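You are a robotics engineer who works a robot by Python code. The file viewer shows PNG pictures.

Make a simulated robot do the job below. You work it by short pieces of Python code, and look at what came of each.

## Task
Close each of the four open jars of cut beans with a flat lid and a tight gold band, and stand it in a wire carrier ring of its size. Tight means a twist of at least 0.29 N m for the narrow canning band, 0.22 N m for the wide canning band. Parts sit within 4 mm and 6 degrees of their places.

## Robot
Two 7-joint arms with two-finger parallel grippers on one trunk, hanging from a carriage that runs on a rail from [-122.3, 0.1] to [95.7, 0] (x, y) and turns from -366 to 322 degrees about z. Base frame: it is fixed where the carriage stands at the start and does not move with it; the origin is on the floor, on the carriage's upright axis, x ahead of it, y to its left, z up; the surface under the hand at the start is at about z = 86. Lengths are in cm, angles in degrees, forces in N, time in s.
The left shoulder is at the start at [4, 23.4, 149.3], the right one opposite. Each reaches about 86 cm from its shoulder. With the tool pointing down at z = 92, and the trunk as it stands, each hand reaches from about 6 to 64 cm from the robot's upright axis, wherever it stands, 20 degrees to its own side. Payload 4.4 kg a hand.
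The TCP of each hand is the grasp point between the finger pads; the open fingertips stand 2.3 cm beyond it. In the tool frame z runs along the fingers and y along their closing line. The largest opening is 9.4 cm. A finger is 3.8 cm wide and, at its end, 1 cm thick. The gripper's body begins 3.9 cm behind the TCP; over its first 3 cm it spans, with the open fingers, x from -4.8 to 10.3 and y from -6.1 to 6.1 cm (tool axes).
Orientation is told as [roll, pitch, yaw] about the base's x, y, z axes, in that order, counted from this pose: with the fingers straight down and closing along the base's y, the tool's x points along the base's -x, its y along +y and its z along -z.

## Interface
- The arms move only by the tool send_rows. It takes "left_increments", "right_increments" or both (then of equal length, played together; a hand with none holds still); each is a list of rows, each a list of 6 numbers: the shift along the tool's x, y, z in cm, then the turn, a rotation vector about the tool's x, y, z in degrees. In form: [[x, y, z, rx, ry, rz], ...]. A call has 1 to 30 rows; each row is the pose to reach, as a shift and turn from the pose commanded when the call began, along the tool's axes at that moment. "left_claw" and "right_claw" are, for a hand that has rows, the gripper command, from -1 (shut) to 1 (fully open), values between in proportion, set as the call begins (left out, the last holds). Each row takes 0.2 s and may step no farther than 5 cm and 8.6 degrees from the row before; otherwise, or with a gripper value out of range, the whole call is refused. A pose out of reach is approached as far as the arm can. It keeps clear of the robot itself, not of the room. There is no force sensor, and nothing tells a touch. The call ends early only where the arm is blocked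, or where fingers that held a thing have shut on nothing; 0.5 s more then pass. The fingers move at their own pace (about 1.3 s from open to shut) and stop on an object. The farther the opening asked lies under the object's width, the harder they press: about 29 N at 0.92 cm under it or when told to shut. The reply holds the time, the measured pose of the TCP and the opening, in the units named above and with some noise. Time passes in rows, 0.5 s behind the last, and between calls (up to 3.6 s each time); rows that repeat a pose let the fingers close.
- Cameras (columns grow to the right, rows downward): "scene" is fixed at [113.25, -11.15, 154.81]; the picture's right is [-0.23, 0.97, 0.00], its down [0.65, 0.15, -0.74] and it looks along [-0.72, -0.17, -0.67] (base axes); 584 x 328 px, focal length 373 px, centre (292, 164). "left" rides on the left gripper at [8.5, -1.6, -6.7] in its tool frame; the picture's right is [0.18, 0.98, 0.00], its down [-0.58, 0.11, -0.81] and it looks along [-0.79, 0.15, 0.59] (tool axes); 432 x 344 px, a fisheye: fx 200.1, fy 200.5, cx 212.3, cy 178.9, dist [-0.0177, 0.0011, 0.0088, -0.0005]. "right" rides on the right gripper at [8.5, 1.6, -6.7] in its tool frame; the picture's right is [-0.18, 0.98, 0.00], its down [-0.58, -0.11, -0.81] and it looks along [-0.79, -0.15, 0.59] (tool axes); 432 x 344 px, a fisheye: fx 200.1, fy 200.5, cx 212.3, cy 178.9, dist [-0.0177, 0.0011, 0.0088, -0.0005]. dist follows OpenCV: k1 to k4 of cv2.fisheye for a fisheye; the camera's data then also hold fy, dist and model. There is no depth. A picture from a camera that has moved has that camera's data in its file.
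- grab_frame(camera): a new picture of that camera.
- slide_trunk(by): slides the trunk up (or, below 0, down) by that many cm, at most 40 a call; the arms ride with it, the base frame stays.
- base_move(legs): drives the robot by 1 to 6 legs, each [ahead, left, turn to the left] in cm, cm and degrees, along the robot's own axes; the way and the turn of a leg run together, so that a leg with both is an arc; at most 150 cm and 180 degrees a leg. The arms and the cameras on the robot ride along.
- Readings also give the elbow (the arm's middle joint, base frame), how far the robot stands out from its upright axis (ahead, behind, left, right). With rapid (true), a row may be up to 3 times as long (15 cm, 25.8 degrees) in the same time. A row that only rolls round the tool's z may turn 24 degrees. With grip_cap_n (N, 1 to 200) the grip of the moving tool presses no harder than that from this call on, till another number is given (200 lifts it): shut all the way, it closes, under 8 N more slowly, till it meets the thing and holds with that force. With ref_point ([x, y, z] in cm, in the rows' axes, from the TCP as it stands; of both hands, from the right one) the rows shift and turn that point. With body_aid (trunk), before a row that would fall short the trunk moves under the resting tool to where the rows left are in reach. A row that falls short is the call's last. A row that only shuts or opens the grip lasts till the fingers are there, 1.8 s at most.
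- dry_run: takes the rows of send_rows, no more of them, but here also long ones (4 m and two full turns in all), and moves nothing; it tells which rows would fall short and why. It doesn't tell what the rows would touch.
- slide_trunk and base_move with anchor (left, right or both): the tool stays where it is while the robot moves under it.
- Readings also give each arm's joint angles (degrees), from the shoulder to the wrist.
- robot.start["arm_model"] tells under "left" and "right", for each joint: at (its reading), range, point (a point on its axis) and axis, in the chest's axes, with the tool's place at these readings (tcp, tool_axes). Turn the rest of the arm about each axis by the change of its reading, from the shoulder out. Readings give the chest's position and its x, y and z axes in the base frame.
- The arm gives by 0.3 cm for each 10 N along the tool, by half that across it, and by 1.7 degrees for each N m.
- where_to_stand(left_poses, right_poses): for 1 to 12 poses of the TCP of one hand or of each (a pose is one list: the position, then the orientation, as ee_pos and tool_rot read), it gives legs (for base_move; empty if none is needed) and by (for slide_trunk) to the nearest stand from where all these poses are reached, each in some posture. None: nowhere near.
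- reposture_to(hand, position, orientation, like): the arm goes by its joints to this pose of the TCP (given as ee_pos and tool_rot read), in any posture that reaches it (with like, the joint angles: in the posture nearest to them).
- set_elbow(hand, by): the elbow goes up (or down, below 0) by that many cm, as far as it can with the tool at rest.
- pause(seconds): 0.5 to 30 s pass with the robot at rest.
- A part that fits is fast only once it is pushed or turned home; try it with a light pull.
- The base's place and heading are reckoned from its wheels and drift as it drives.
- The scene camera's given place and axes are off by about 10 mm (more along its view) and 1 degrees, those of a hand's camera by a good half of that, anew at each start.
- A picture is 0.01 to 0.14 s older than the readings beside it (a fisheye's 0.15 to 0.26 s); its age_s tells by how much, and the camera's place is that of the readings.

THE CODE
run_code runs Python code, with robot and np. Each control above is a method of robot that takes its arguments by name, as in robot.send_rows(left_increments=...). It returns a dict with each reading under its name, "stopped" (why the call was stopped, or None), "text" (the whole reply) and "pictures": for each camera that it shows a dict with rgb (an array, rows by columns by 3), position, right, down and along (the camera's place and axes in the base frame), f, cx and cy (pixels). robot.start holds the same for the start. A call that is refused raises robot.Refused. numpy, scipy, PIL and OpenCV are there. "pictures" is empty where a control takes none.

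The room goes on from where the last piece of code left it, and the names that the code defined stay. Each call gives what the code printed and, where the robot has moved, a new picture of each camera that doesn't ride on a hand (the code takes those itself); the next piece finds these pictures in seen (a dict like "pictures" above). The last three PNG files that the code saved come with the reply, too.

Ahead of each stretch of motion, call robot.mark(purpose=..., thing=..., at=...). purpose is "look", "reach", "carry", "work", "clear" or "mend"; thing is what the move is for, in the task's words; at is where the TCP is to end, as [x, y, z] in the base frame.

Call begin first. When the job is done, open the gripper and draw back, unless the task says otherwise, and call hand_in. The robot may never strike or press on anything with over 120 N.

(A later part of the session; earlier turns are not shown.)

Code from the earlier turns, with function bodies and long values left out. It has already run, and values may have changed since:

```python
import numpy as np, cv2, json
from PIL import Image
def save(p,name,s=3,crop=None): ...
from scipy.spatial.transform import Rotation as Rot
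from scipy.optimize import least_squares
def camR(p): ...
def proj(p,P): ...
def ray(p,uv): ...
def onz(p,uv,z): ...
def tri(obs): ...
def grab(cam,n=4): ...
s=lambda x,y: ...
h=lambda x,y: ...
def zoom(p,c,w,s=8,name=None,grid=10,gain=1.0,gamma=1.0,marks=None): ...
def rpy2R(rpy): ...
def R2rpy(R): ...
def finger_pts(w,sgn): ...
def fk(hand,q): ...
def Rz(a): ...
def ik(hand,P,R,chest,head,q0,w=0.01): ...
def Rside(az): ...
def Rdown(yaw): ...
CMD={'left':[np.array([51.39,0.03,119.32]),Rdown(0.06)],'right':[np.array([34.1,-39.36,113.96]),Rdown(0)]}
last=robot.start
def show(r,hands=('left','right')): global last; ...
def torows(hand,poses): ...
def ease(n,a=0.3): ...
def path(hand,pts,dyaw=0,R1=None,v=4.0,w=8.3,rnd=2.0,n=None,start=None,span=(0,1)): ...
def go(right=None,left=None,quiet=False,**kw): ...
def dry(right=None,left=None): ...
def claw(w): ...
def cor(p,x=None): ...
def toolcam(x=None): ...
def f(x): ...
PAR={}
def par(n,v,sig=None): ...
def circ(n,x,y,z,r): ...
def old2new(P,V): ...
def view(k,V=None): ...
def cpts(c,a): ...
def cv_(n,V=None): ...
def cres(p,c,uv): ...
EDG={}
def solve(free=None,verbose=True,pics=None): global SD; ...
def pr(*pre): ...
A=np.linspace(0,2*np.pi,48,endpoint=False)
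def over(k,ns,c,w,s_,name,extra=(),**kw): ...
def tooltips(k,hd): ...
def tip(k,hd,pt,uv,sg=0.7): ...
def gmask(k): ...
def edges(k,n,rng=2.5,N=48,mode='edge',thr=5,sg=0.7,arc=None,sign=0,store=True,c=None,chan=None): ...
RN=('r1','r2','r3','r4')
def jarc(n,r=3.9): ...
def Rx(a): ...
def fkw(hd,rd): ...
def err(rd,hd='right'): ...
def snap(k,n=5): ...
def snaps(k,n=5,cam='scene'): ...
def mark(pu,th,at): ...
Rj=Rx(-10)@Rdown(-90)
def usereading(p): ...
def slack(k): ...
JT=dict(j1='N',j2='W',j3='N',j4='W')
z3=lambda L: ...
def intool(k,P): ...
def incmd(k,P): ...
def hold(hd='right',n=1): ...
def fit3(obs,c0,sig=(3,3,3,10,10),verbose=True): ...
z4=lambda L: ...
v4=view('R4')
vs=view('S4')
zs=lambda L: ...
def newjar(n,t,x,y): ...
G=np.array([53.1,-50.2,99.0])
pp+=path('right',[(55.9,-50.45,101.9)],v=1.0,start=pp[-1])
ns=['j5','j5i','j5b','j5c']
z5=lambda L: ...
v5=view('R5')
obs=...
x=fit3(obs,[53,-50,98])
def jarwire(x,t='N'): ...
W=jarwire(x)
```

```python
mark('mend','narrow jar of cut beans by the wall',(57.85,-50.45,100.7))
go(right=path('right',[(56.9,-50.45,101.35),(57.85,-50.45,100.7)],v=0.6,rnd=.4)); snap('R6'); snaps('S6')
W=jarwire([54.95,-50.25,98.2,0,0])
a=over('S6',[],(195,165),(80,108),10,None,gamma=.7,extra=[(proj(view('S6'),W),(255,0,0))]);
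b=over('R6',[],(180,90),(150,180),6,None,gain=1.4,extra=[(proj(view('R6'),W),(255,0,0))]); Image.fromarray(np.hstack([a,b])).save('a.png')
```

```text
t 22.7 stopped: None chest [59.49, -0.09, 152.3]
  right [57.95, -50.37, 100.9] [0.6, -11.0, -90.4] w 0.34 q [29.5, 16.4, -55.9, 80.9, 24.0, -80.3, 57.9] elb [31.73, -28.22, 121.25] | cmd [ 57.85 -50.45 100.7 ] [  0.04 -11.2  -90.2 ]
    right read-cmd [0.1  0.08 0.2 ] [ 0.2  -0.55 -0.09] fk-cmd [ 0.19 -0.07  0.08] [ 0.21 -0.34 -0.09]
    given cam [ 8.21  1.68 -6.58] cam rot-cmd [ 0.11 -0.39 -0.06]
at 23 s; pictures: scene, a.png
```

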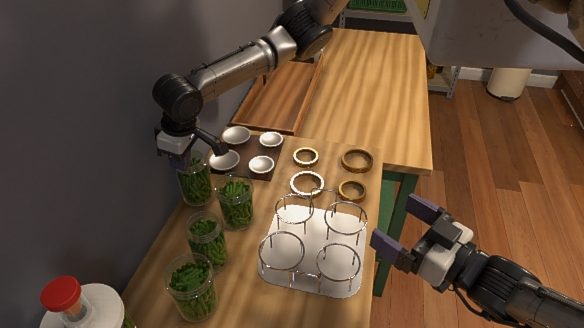

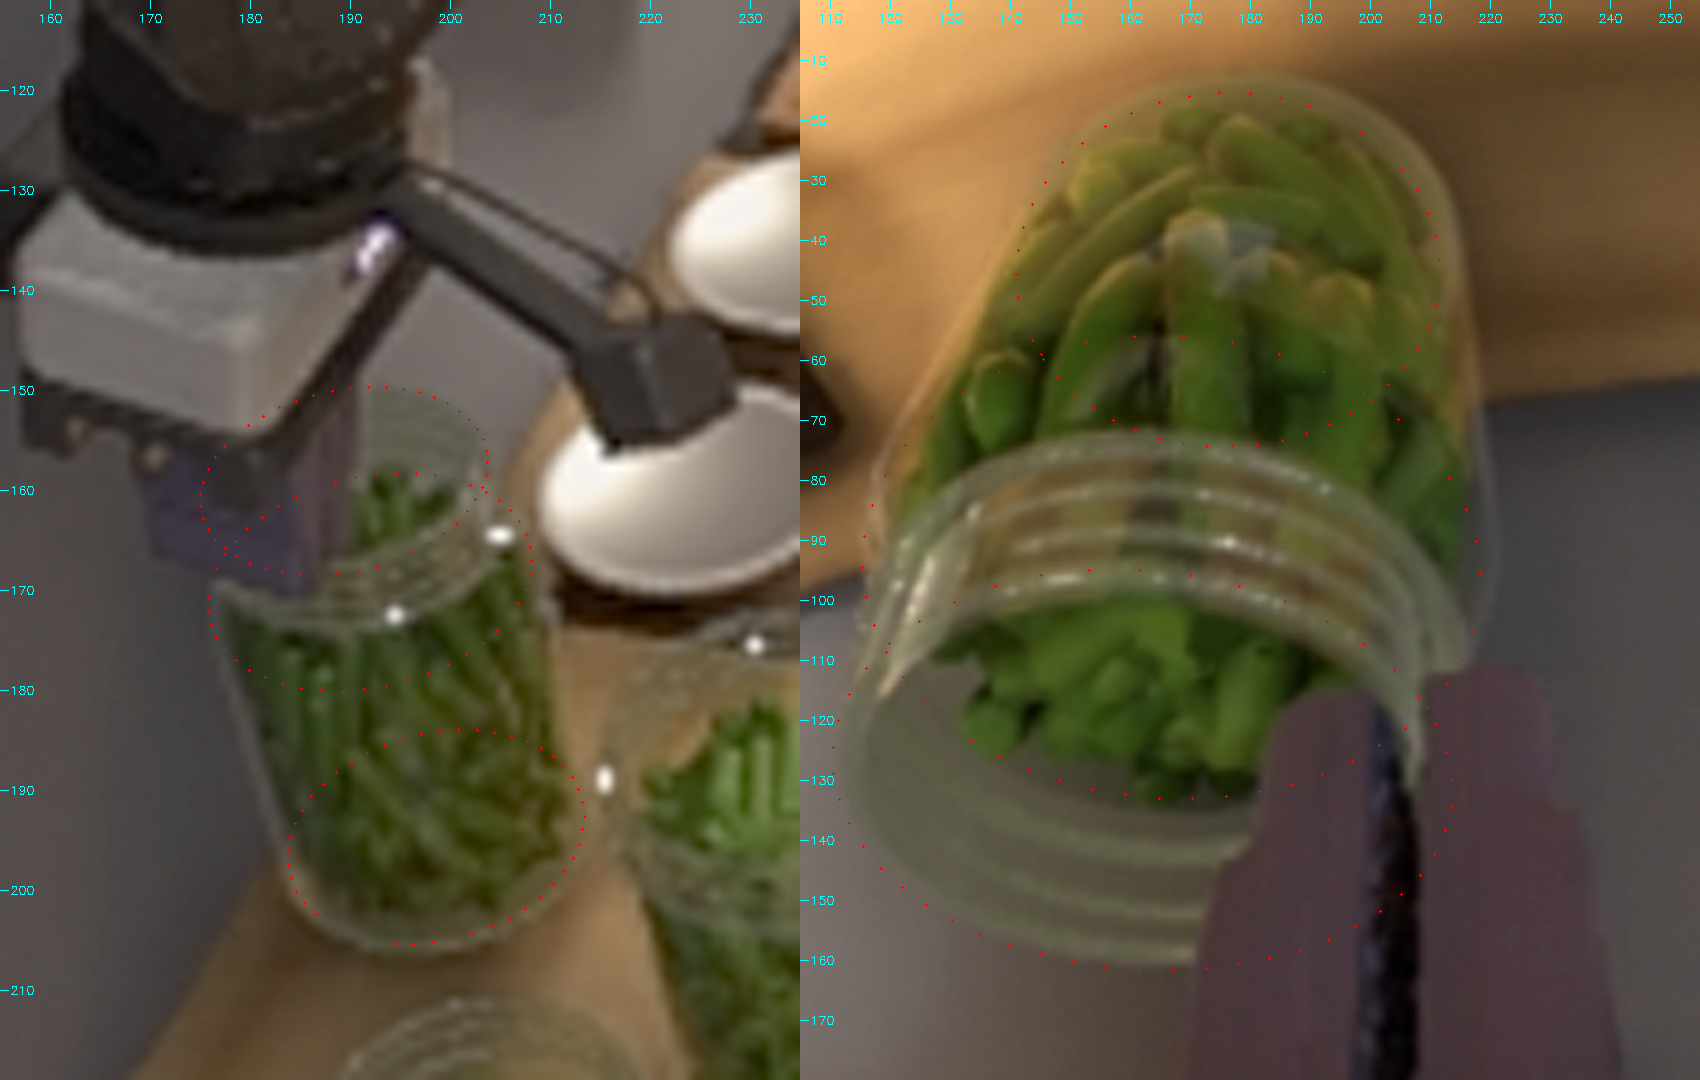

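```python
newjar('j5','N',55.05,-50.15)
G=np.array([55.15,-49.9,99.0])
mark('mend','narrow jar of cut beans by the wall',G-3.2*Rj[:,2])
go(right=hold(),right_claw=claw(2.5))
go(right=path('right',[(57.7,-50.2,102.2),G-3.2*Rj[:,2]],R1=Rj,n=6,rnd=.5),right_claw=1)
snap('R7'); snaps('S7')
over('R7',ns,(216,130),(260,240),5,'a.png',gain=1.3);
```

```text
t 23.4 stopped: None chest [59.46, -0.09, 152.29]
  right [57.81, -50.51, 100.56] [-0.1, -11.2, -90.3] w 2.48 q [29.5, 16.4, -56.0, 80.7, 23.7, -80.3, 58.0] elb [31.59, -28.15, 121.25] | cmd [ 57.85 -50.45 100.7 ] [  0.04 -11.2  -90.2 ]
t 25.1 stopped: None chest [59.45, -0.02, 152.15]
  right [55.06, -49.37, 102.02] [-0.2, -10.2, -90.2] w 9.4 q [28.6, 21.3, -55.8, 87.5, 26.3, -83.0, 58.6] elb [28.67, -27.54, 121.69] | cmd [ 55.15 -49.34 102.15] [  0. -10. -90.]
    right read-cmd [-0.09 -0.03 -0.13] [-0.2   0.2  -0.24] fk-cmd [-0.08 -0.12 -0.1 ] [-0.24  0.17 -0.26]
    given cam [ 8.32  1.37 -6.65] cam rot-cmd [-0.28  0.26 -0.34]
at 25 s; pictures: scene, a.png
```

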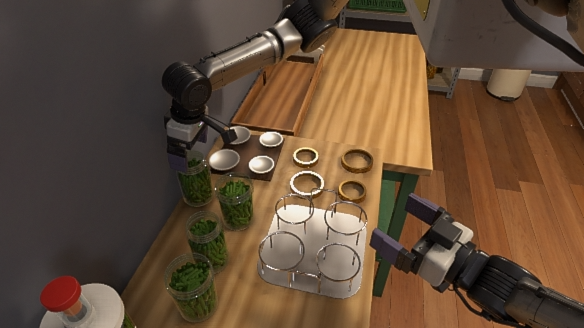

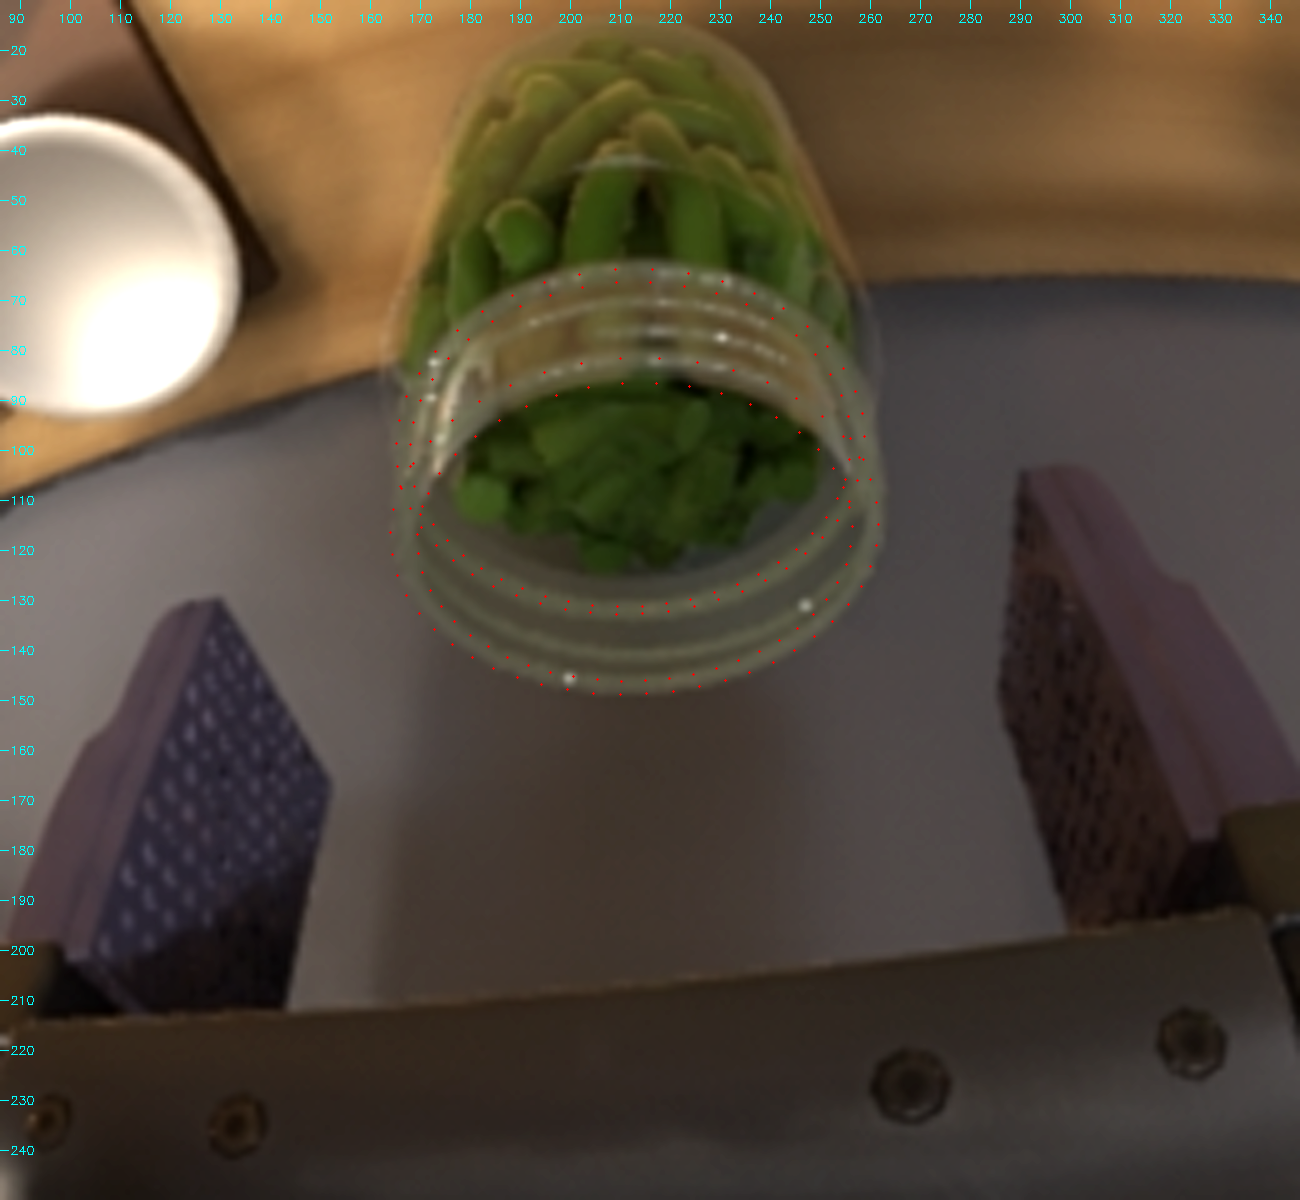

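```python
def jaredges(k,j,rng=1.5,N=64,sg=.7):
    for sfx,arc,sign in(('',(80,180),-1),('i',(0,65),1),('b',(0,50),-1),('c',(115,180),1)):
        edges(k,j+sfx,rng,N=N,arc=arc,sign=sign,thr=1.5,chan=(1,1,-1) if sfx in('','c') else (0,0,1),sg=sg)
jaredges('R7','j5',2); edges('R7','LW2',3,N=32,sign=-1,sg=.5); edges('R7','LW1',3,N=32,sign=-1,sg=.5)
solve(lambda k:k.startswith(('R7','j5')),pics=['R7']); J=incmd('R7',cv_('j5')[:3]); print(J,cv_('j5')); pr('R7')
print(np.array([p for p,_ in path('right',[np.array([55.74,-49.89,98.95])-3*Rj[:,2],[55.74,-49.89,98.95]],v=2,start=(np.array([55.41,-48.8,104.12]),Rj))]))
G=J+[0,0.27,0.65]
mark('reach','narrow jar of cut beans by the wall',G)
r=go(right=path('right',[G],v=0.9)); err(r)
def dev(hd='right'): return np.linalg.norm(np.array(last[hd+'_ee_pos'])-CMD[hd][0])
if dev()<0.35:
    go(right=hold(),right_claw=-1)
snap('R8'); over('R8',ns,(216,130),(260,240),5,'a.png',gain=1.3);
```

```text
rms 0.73 179
[ 55.33 -49.91  98.22] [55.12254686157596, -49.9204523542412, 98.07129648689497, 3.2661287084322685]
R7d0=-0.06(0.05)  R7d1=0.13(0.05)  R7d2=-0.03(0.03)  R7d3=-0.07(0.11)  R7d4=-0.27(0.08)  R7d5=-0.00(0.09)
[[ 55.5  -48.99 103.3 ]
 [ 55.65 -49.38 101.55]
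 [ 55.72 -49.73  99.78]
 [ 55.74 -49.89  98.95]]
t 26.7 stopped: None chest [59.45, -0.02, 152.15]
  right [55.31, -49.61, 98.71] [-0.3, -10.2, -90.2] w 9.4 q [27.9, 19.2, -56.4, 81.0, 24.9, -78.0, 57.2] elb [29.62, -27.37, 120.96] | cmd [ 55.33 -49.64  98.87] [  0. -10. -90.]
    right read-cmd [-0.02  0.03 -0.16] [-0.2   0.3  -0.25] fk-cmd [ 0.02 -0.04 -0.16] [-0.21  0.22 -0.19]
t 28.3 stopped: None chest [59.45, -0.02, 152.14]
  right [55.27, -49.61, 98.76] [0.0, -10.1, -90.3] w 6.2 q [27.8, 19.3, -56.2, 81.1, 25.2, -77.9, 57.0] elb [29.69, -27.29, 120.89] | cmd [ 55.33 -49.64  98.87] [  0. -10. -90.]
    right read-cmd [-0.06  0.03 -0.11] [-0.1  0.  -0.3] fk-cmd [-0.03 -0.02 -0.15] [-0.03 -0.06 -0.17]
    given cam [ 8.2   1.6  -6.55] cam rot-cmd [-0.13 -0.09 -0.22]
at 28 s; pictures: scene, a.png
```

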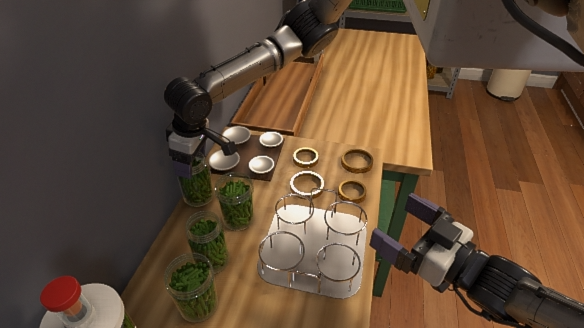

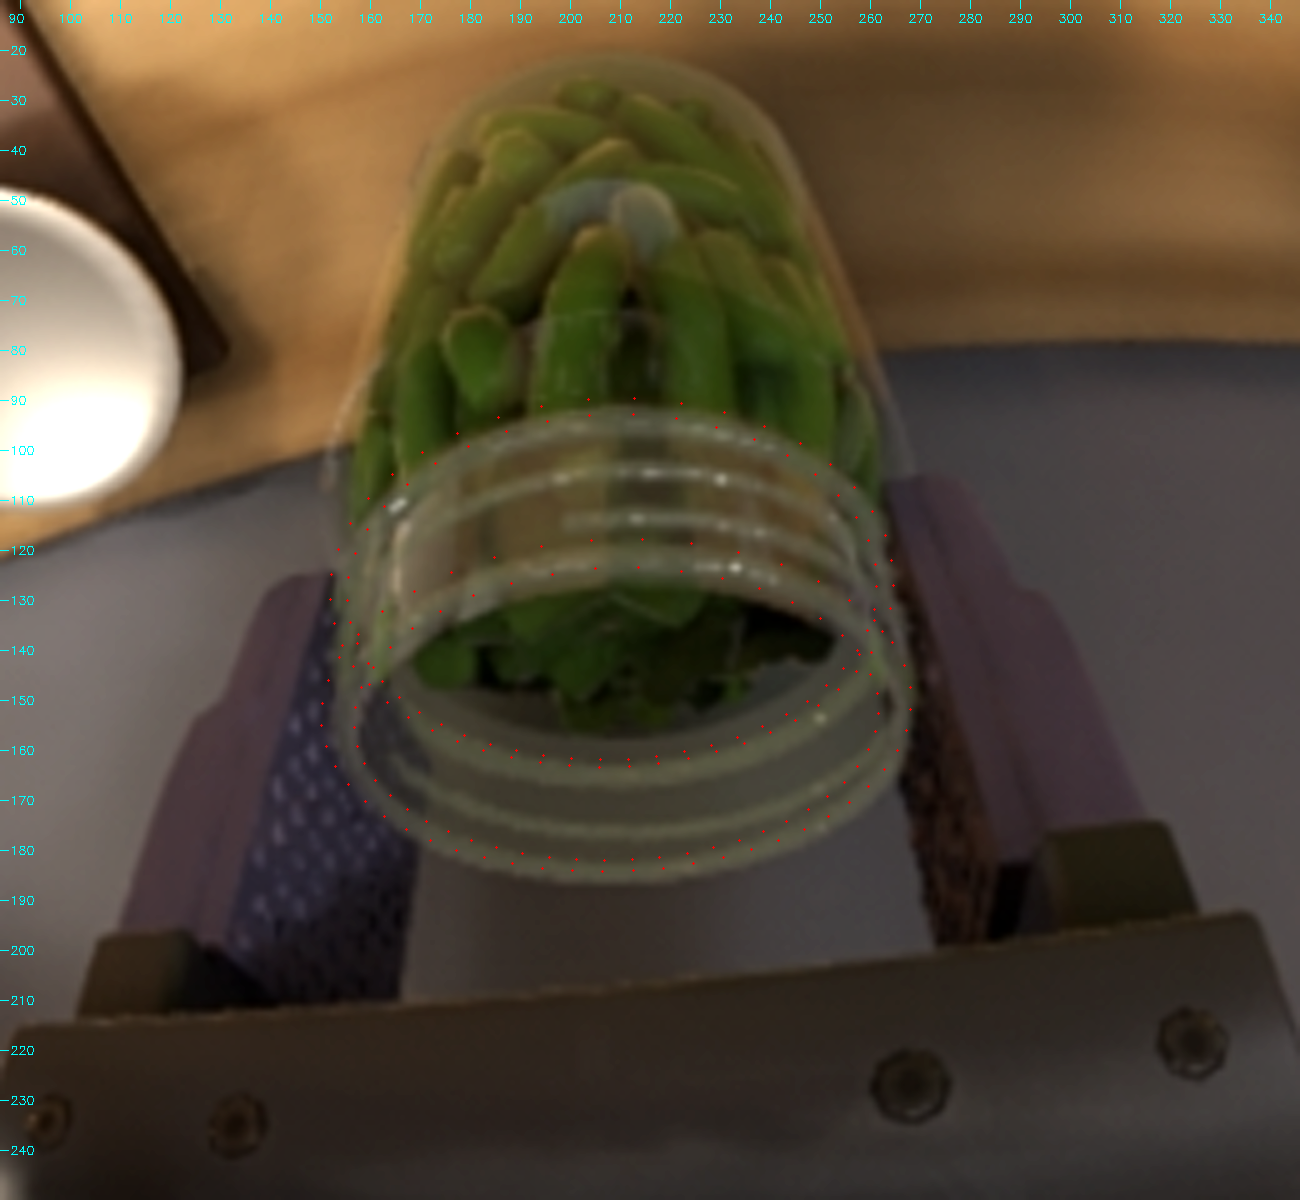

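```python
newjar('j6','N',55.2,-50.05); jaredges('R8','j6',2.5); edges('R8','LW2',3,N=32,sign=-1,sg=.5); edges('R8','LW1',3,N=32,sign=-1,sg=.5)
solve(lambda k:k.startswith(('R8','j6')),pics=['R8']); jaredges('R8','j6',1.2); solve(lambda k:k.startswith(('R8','j6')),pics=['R8']); pr('R8','j6')
Jt=intool('R8',cv_('j6')[:3]); print('rim in tool',Jt)
H=np.array([PAR['r1x'],PAR['r1y'],111.2]); Ht=H-Rj@Jt; print(H,Ht)
u60=np.array([.5,.866,0]); LG=np.array([H[0],H[1],103.])+0.8*u60
pp=path('right',[CMD['right'][0]+[0,0.8,14.3],(56.5,-36,113.2),Ht],v=3,rnd=1.8)
pl=path('left',[LG+9*u60],R1=Rside(-120),n=len(pp)); dry(right=pp,left=pl)
mark('carry','narrow jar of cut beans, to the left hand',Ht)
go(right=pp,left=pl); err(last,'left'); snap('R9'); snaps('S9'); snaps('L9',cam='left')
W=jarwire([*H,0,0])
over('R9',RN,(216,130),(432,260),3,'a.png',extra=[(proj(view('R9'),W),(255,0,0))]); over('S9',[],(330,170),(300,260),4,'b.png',extra=[(proj(view('S9'),W),(255,0,0)),(tooltips('S9','left'),(0,255,0))]);over('L9',[],(216,150),(432,300),3,'c.png',extra=[(proj(view('L9'),W),(255,0,0))]);
```

```text
rms 1.21 153
rms 1.15 149
R8d0=-0.14(0.04)  R8d1=0.13(0.05)  R8d2=-0.19(0.05)  R8d3=-0.20(0.17)  R8d4=-0.11(0.07)  R8d5=-0.02(0.09)  j6x=55.10(0.04)  j6y=-49.83(0.05)
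rim in tool [-0.11 -0.05  0.52]
[ 57.93 -24.54 111.2 ] [ 57.98 -24.34 111.69]
dry [15, 15] every row is in reach
t 31.8 stopped: None chest [59.46, 0.05, 152.31]
  left [63.0, -15.96, 102.92] [108.6, -89.8, 131.5] w 9.42 q [-29.0, 20.8, -48.6, 97.8, 25.0, 30.8, -31.3] elb [91.89, 16.32, 120.16] | cmd [ 62.83 -16.05 103.  ] [-120.  -90.    0.]
  right [57.87, -24.18, 111.64] [0.0, -10.0, -90.3] w 6.18 q [13.0, 22.2, -68.4, 130.5, 11.3, -111.9, 82.4] elb [27.11, -18.44, 117.91] | cmd [ 57.98 -24.34 111.69] [  0. -10. -90.]
    left read-cmd [ 0.17  0.09 -0.08] [-0.15 -0.13  0.1 ] fk-cmd [ 0.17  0.08 -0.04] [-0.09 -0.1   0.15]
    right read-cmd [-0.11  0.16 -0.05] [-0.  -0.  -0.3] fk-cmd [-0.04  0.14  0.04] [ 0.11 -0.   -0.14]
    given cam [ 8.12  1.53 -6.6 ] cam rot-cmd [ 0.09 -0.04 -0.2 ]
at 32 s; pictures: scene, a.png, b.png, c.png
```

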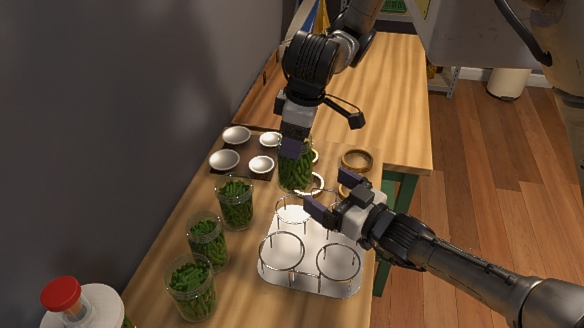

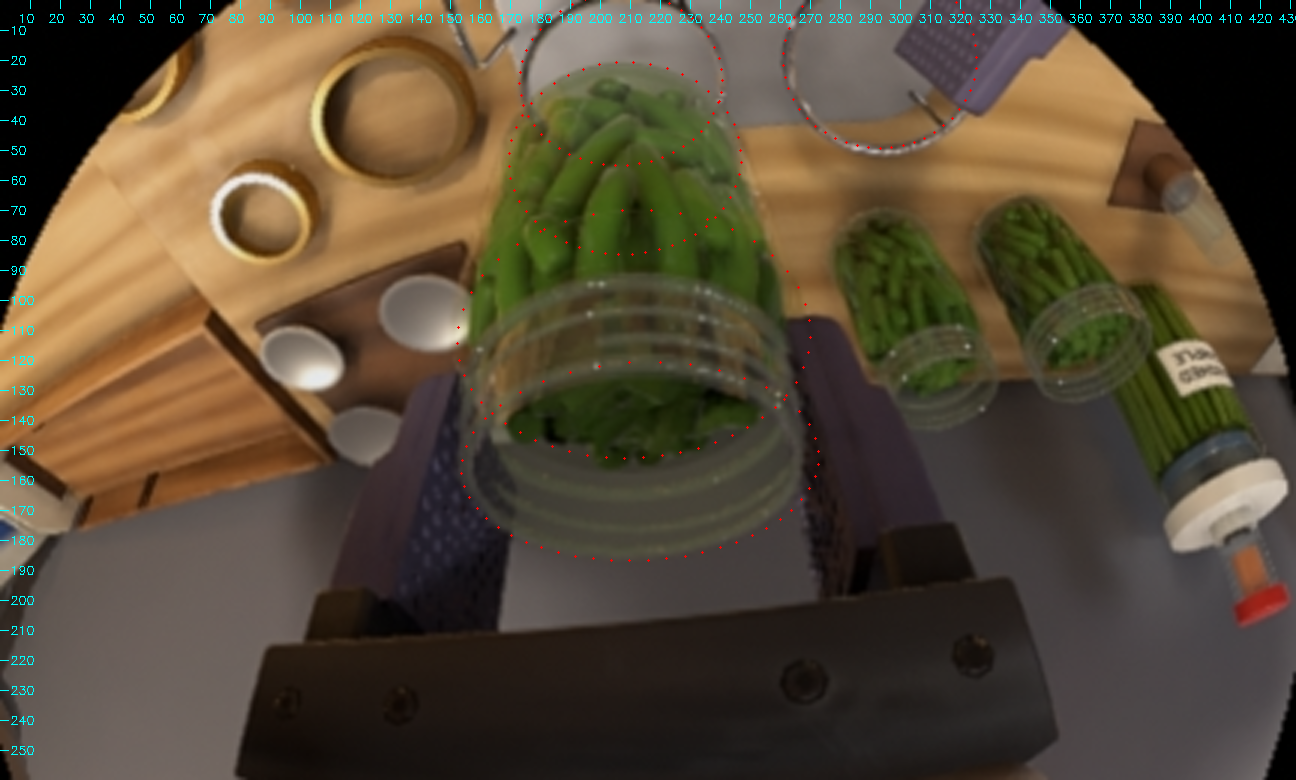

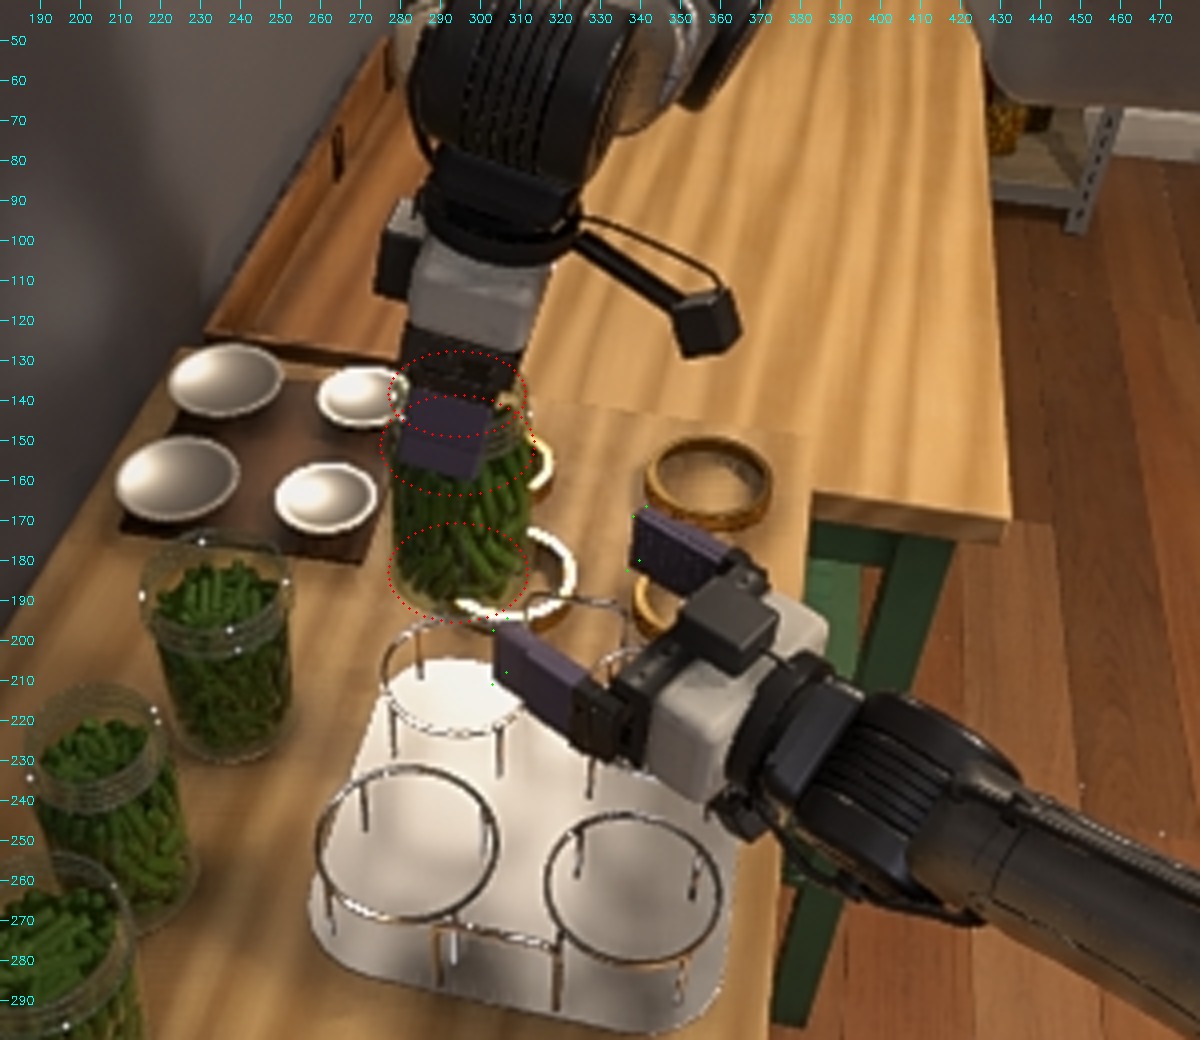

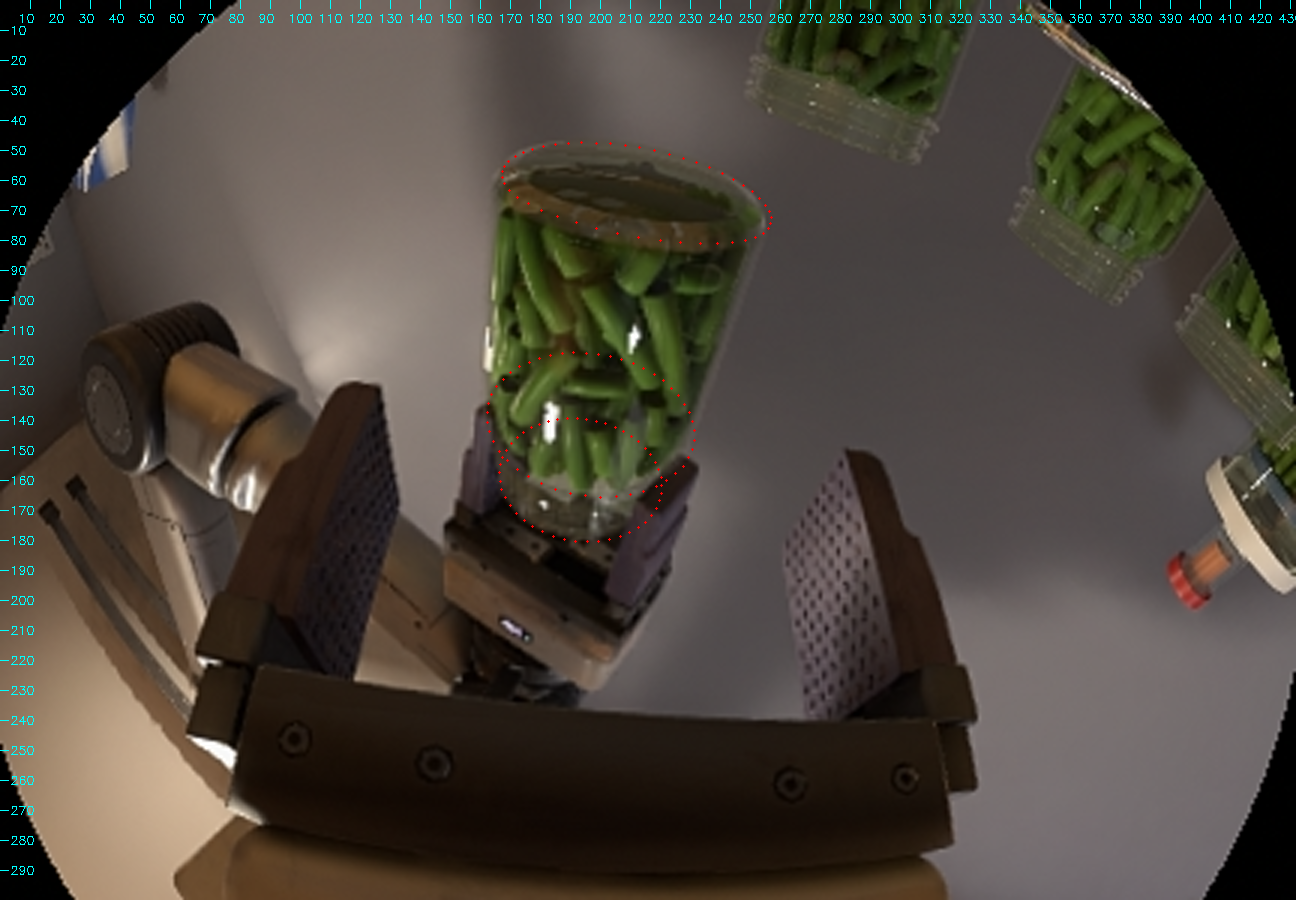

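```python
LGc=LG+[-0.2,0,0]
mark('reach','narrow jar of cut beans, to hold it',LGc)
pl=path('left',[LGc],v=1.8); dry(left=pl)
r=go(left=pl); err(r,'left'); err(r)
if dev('left')<0.45 and dev()<0.4:
    r=go(left=hold('left'),left_claw=-1); err(r,'left'); err(r)
snap('R10'); snaps('S10'); snaps('L10',cam='left')
over('R10',RN,(216,130),(432,260),3,'a.png',extra=[(proj(view('R10'),W),(255,0,0))]); over('L10',[],(216,150),(432,300),3,'c.png',extra=[(proj(view('L10'),W),(255,0,0))]);
```

```text
dry [7] every row is in reach
t 33.4 stopped: None chest [59.46, 0.05, 152.31]
  left [58.22, -23.97, 102.85] [118.0, -89.9, 122.1] w 9.42 q [-20.8, 11.6, -47.9, 92.4, 25.2, 23.4, -31.5] elb [86.51, 11.46, 116.89] | cmd [ 58.13 -23.84 103.  ] [-120.  -90.    0.]
    left read-cmd [ 0.09 -0.13 -0.15] [-0.08 -0.05  0.1 ] fk-cmd [ 0.16 -0.1  -0.11] [-0.06 -0.1   0.08]
    right read-cmd [-0.13  0.14 -0.07] [ 0.1 -0.  -0.2] fk-cmd [-0.05  0.11  0.06] [ 0.17 -0.03 -0.19]
t 34.9 stopped: None chest [59.46, 0.05, 152.31]
  left [58.18, -23.95, 102.89] [115.8, -89.8, 124.3] w 7.64 q [-20.9, 11.6, -47.9, 92.5, 25.1, 23.4, -31.6] elb [86.51, 11.46, 116.89] | cmd [ 58.13 -23.84 103.  ] [-120.  -90.    0.]
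    left read-cmd [ 0.05 -0.11 -0.11] [-0.17 -0.11  0.1 ] fk-cmd [ 0.13 -0.03 -0.05] [-0.15 -0.18  0.06]
    right read-cmd [-0.09  0.11 -0.01] [-0.   -0.1  -0.18] fk-cmd [-0.05  0.08  0.08] [ 0.01 -0.22 -0.19]
    right read-cmd [-0.09  0.11 -0.01] [-0.   -0.1  -0.18] fk-cmd [-0.05  0.08  0.08] [ 0.01 -0.22 -0.19]
    given cam [ 8.24  1.51 -6.68] cam rot-cmd [-0.08 -0.27 -0.2 ]
at 35 s; pictures: scene, a.png, c.png
```

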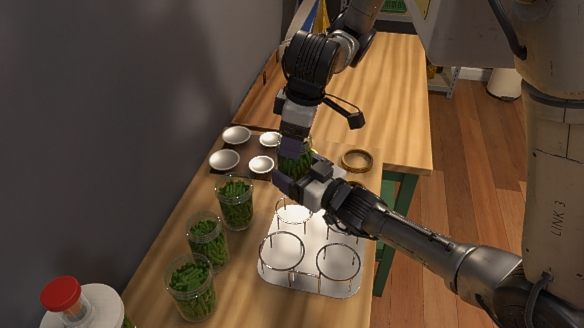

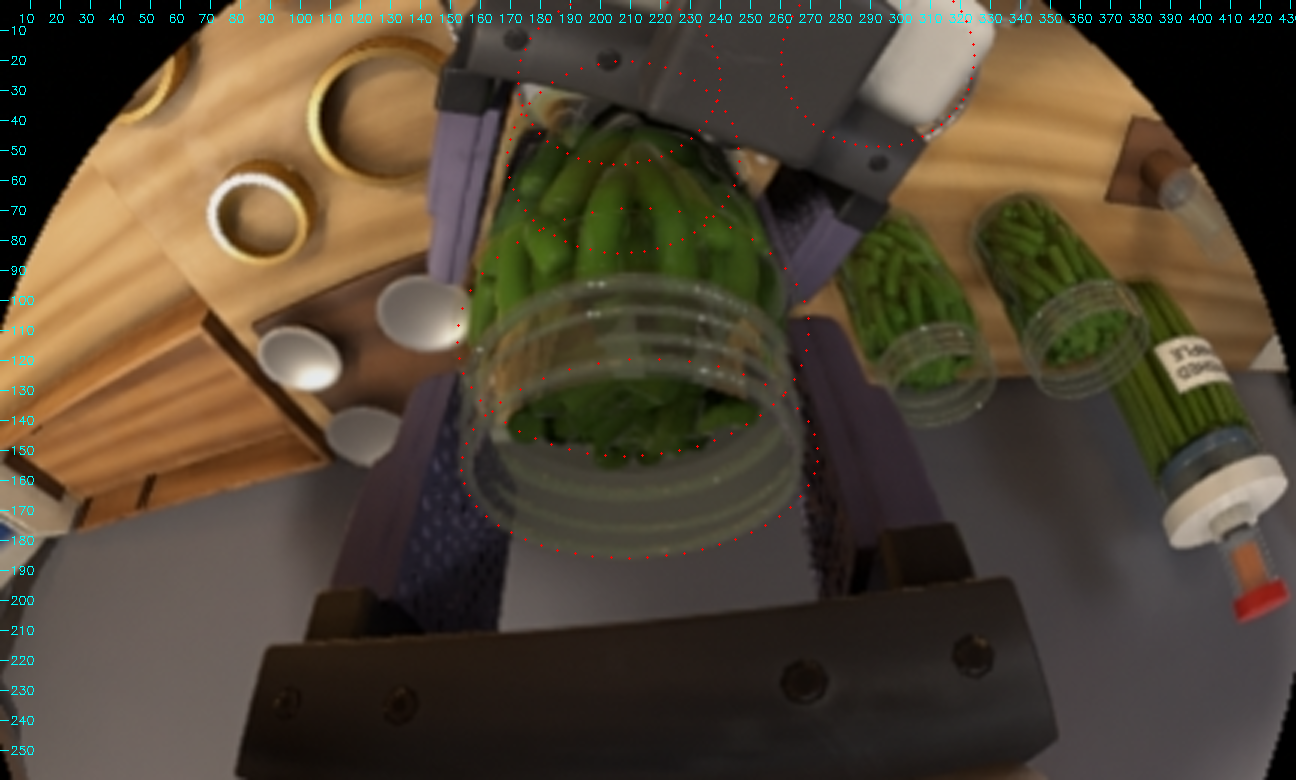

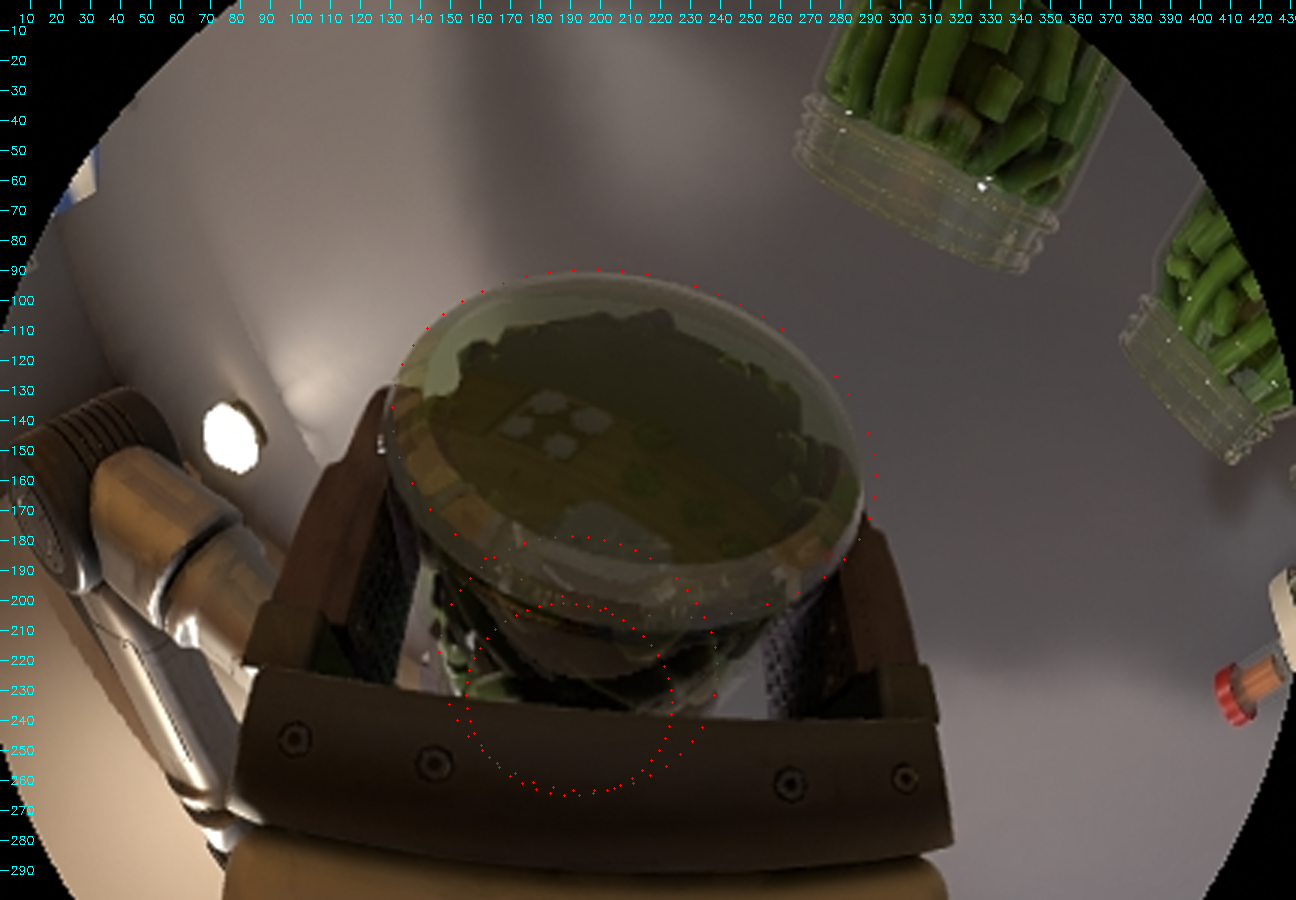

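```python
P1=np.array([H[0]-0.3,H[1]-0.6,115.6])
mark('clear','narrow jar of cut beans',P1)
pp=path('right',[P1],R1=Rx(-3)@Rdown(-90),v=1.6); dry(right=pp)
r=go(right=hold(),right_claw=1); err(r,'left')
go(right=pp); snap('R11'); snaps('L11',cam='left')
newjar('j7','N',H[0],H[1])
over('R11',RN,(216,130),(300,260),4,'a.png',extra=[(proj(view('R11'),W),(255,0,0))]);
Lc=np.array(cv_('LN2')[:3]); P2=Lc+[0,0,5.0]
mark('reach','narrow flat lid',Lc+[0,0,1.8])
pp=path('right',[(46,-33.5,115),(Lc[0],Lc[1],103),P2],R1=Rdown(-90),span=(0,.7)); dry(right=pp)
go(right=pp); snap('R12'); snaps('S12')
over('R12',['LN1','LN2','LW1','LW2'],(216,130),(432,260),3.5,'b.png');
```

```text
dry [4] every row is in reach
t 35.9 stopped: None chest [59.46, 0.05, 152.31]
  right [57.87, -24.04, 111.68] [-0.2, -10.1, -90.1] w 9.39 q [12.9, 22.2, -68.6, 130.5, 10.9, -112.0, 82.4] elb [27.11, -18.44, 117.91] | cmd [ 57.98 -24.34 111.69] [  0. -10. -90.]
    left read-cmd [ 0.13 -0.07 -0.16] [ 0.03 -0.1  -0.  ] fk-cmd [ 0.19 -0.08 -0.1 ] [ 0.03 -0.1   0.13]
t 37.1 stopped: None chest [59.43, -0.04, 152.21]
  right [57.46, -25.14, 115.44] [-0.3, -3.0, -90.1] w 9.39 q [24.3, 23.8, -70.6, 133.6, 30.9, -115.5, 92.8] elb [27.16, -24.63, 120.49] | cmd [ 57.63 -25.14 115.6 ] [  0.  -3. -90.]
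    right read-cmd [-0.17 -0.   -0.16] [ 0.    0.3  -0.12] fk-cmd [-0.12 -0.09 -0.03] [-0.06  0.29 -0.16]
    given cam [ 8.32  1.66 -6.77] cam rot-cmd [-0.06  0.29 -0.13]
dry [11] every row is in reach
t 40.4 stopped: None chest [59.43, -0.04, 152.25]
  right [42.69, -37.03, 93.28] [-0.1, 0.0, -90.1] w 9.39 q [24.6, 40.7, -74.7, 94.3, 37.7, -66.0, 67.2] elb [17.06, -24.53, 124.86] | cmd [ 42.84 -37.05  93.27] [  0.   0. -90.]
    right read-cmd [-0.15  0.02  0.01] [ 0.   0.1 -0.1] fk-cmd [-0.14  0.07 -0.05] [0.07 0.13 0.01]
    given cam [ 8.46  1.48 -6.58] cam rot-cmd [-0.12 -0.   -0.04]
at 40 s; pictures: scene, a.png, b.png
```

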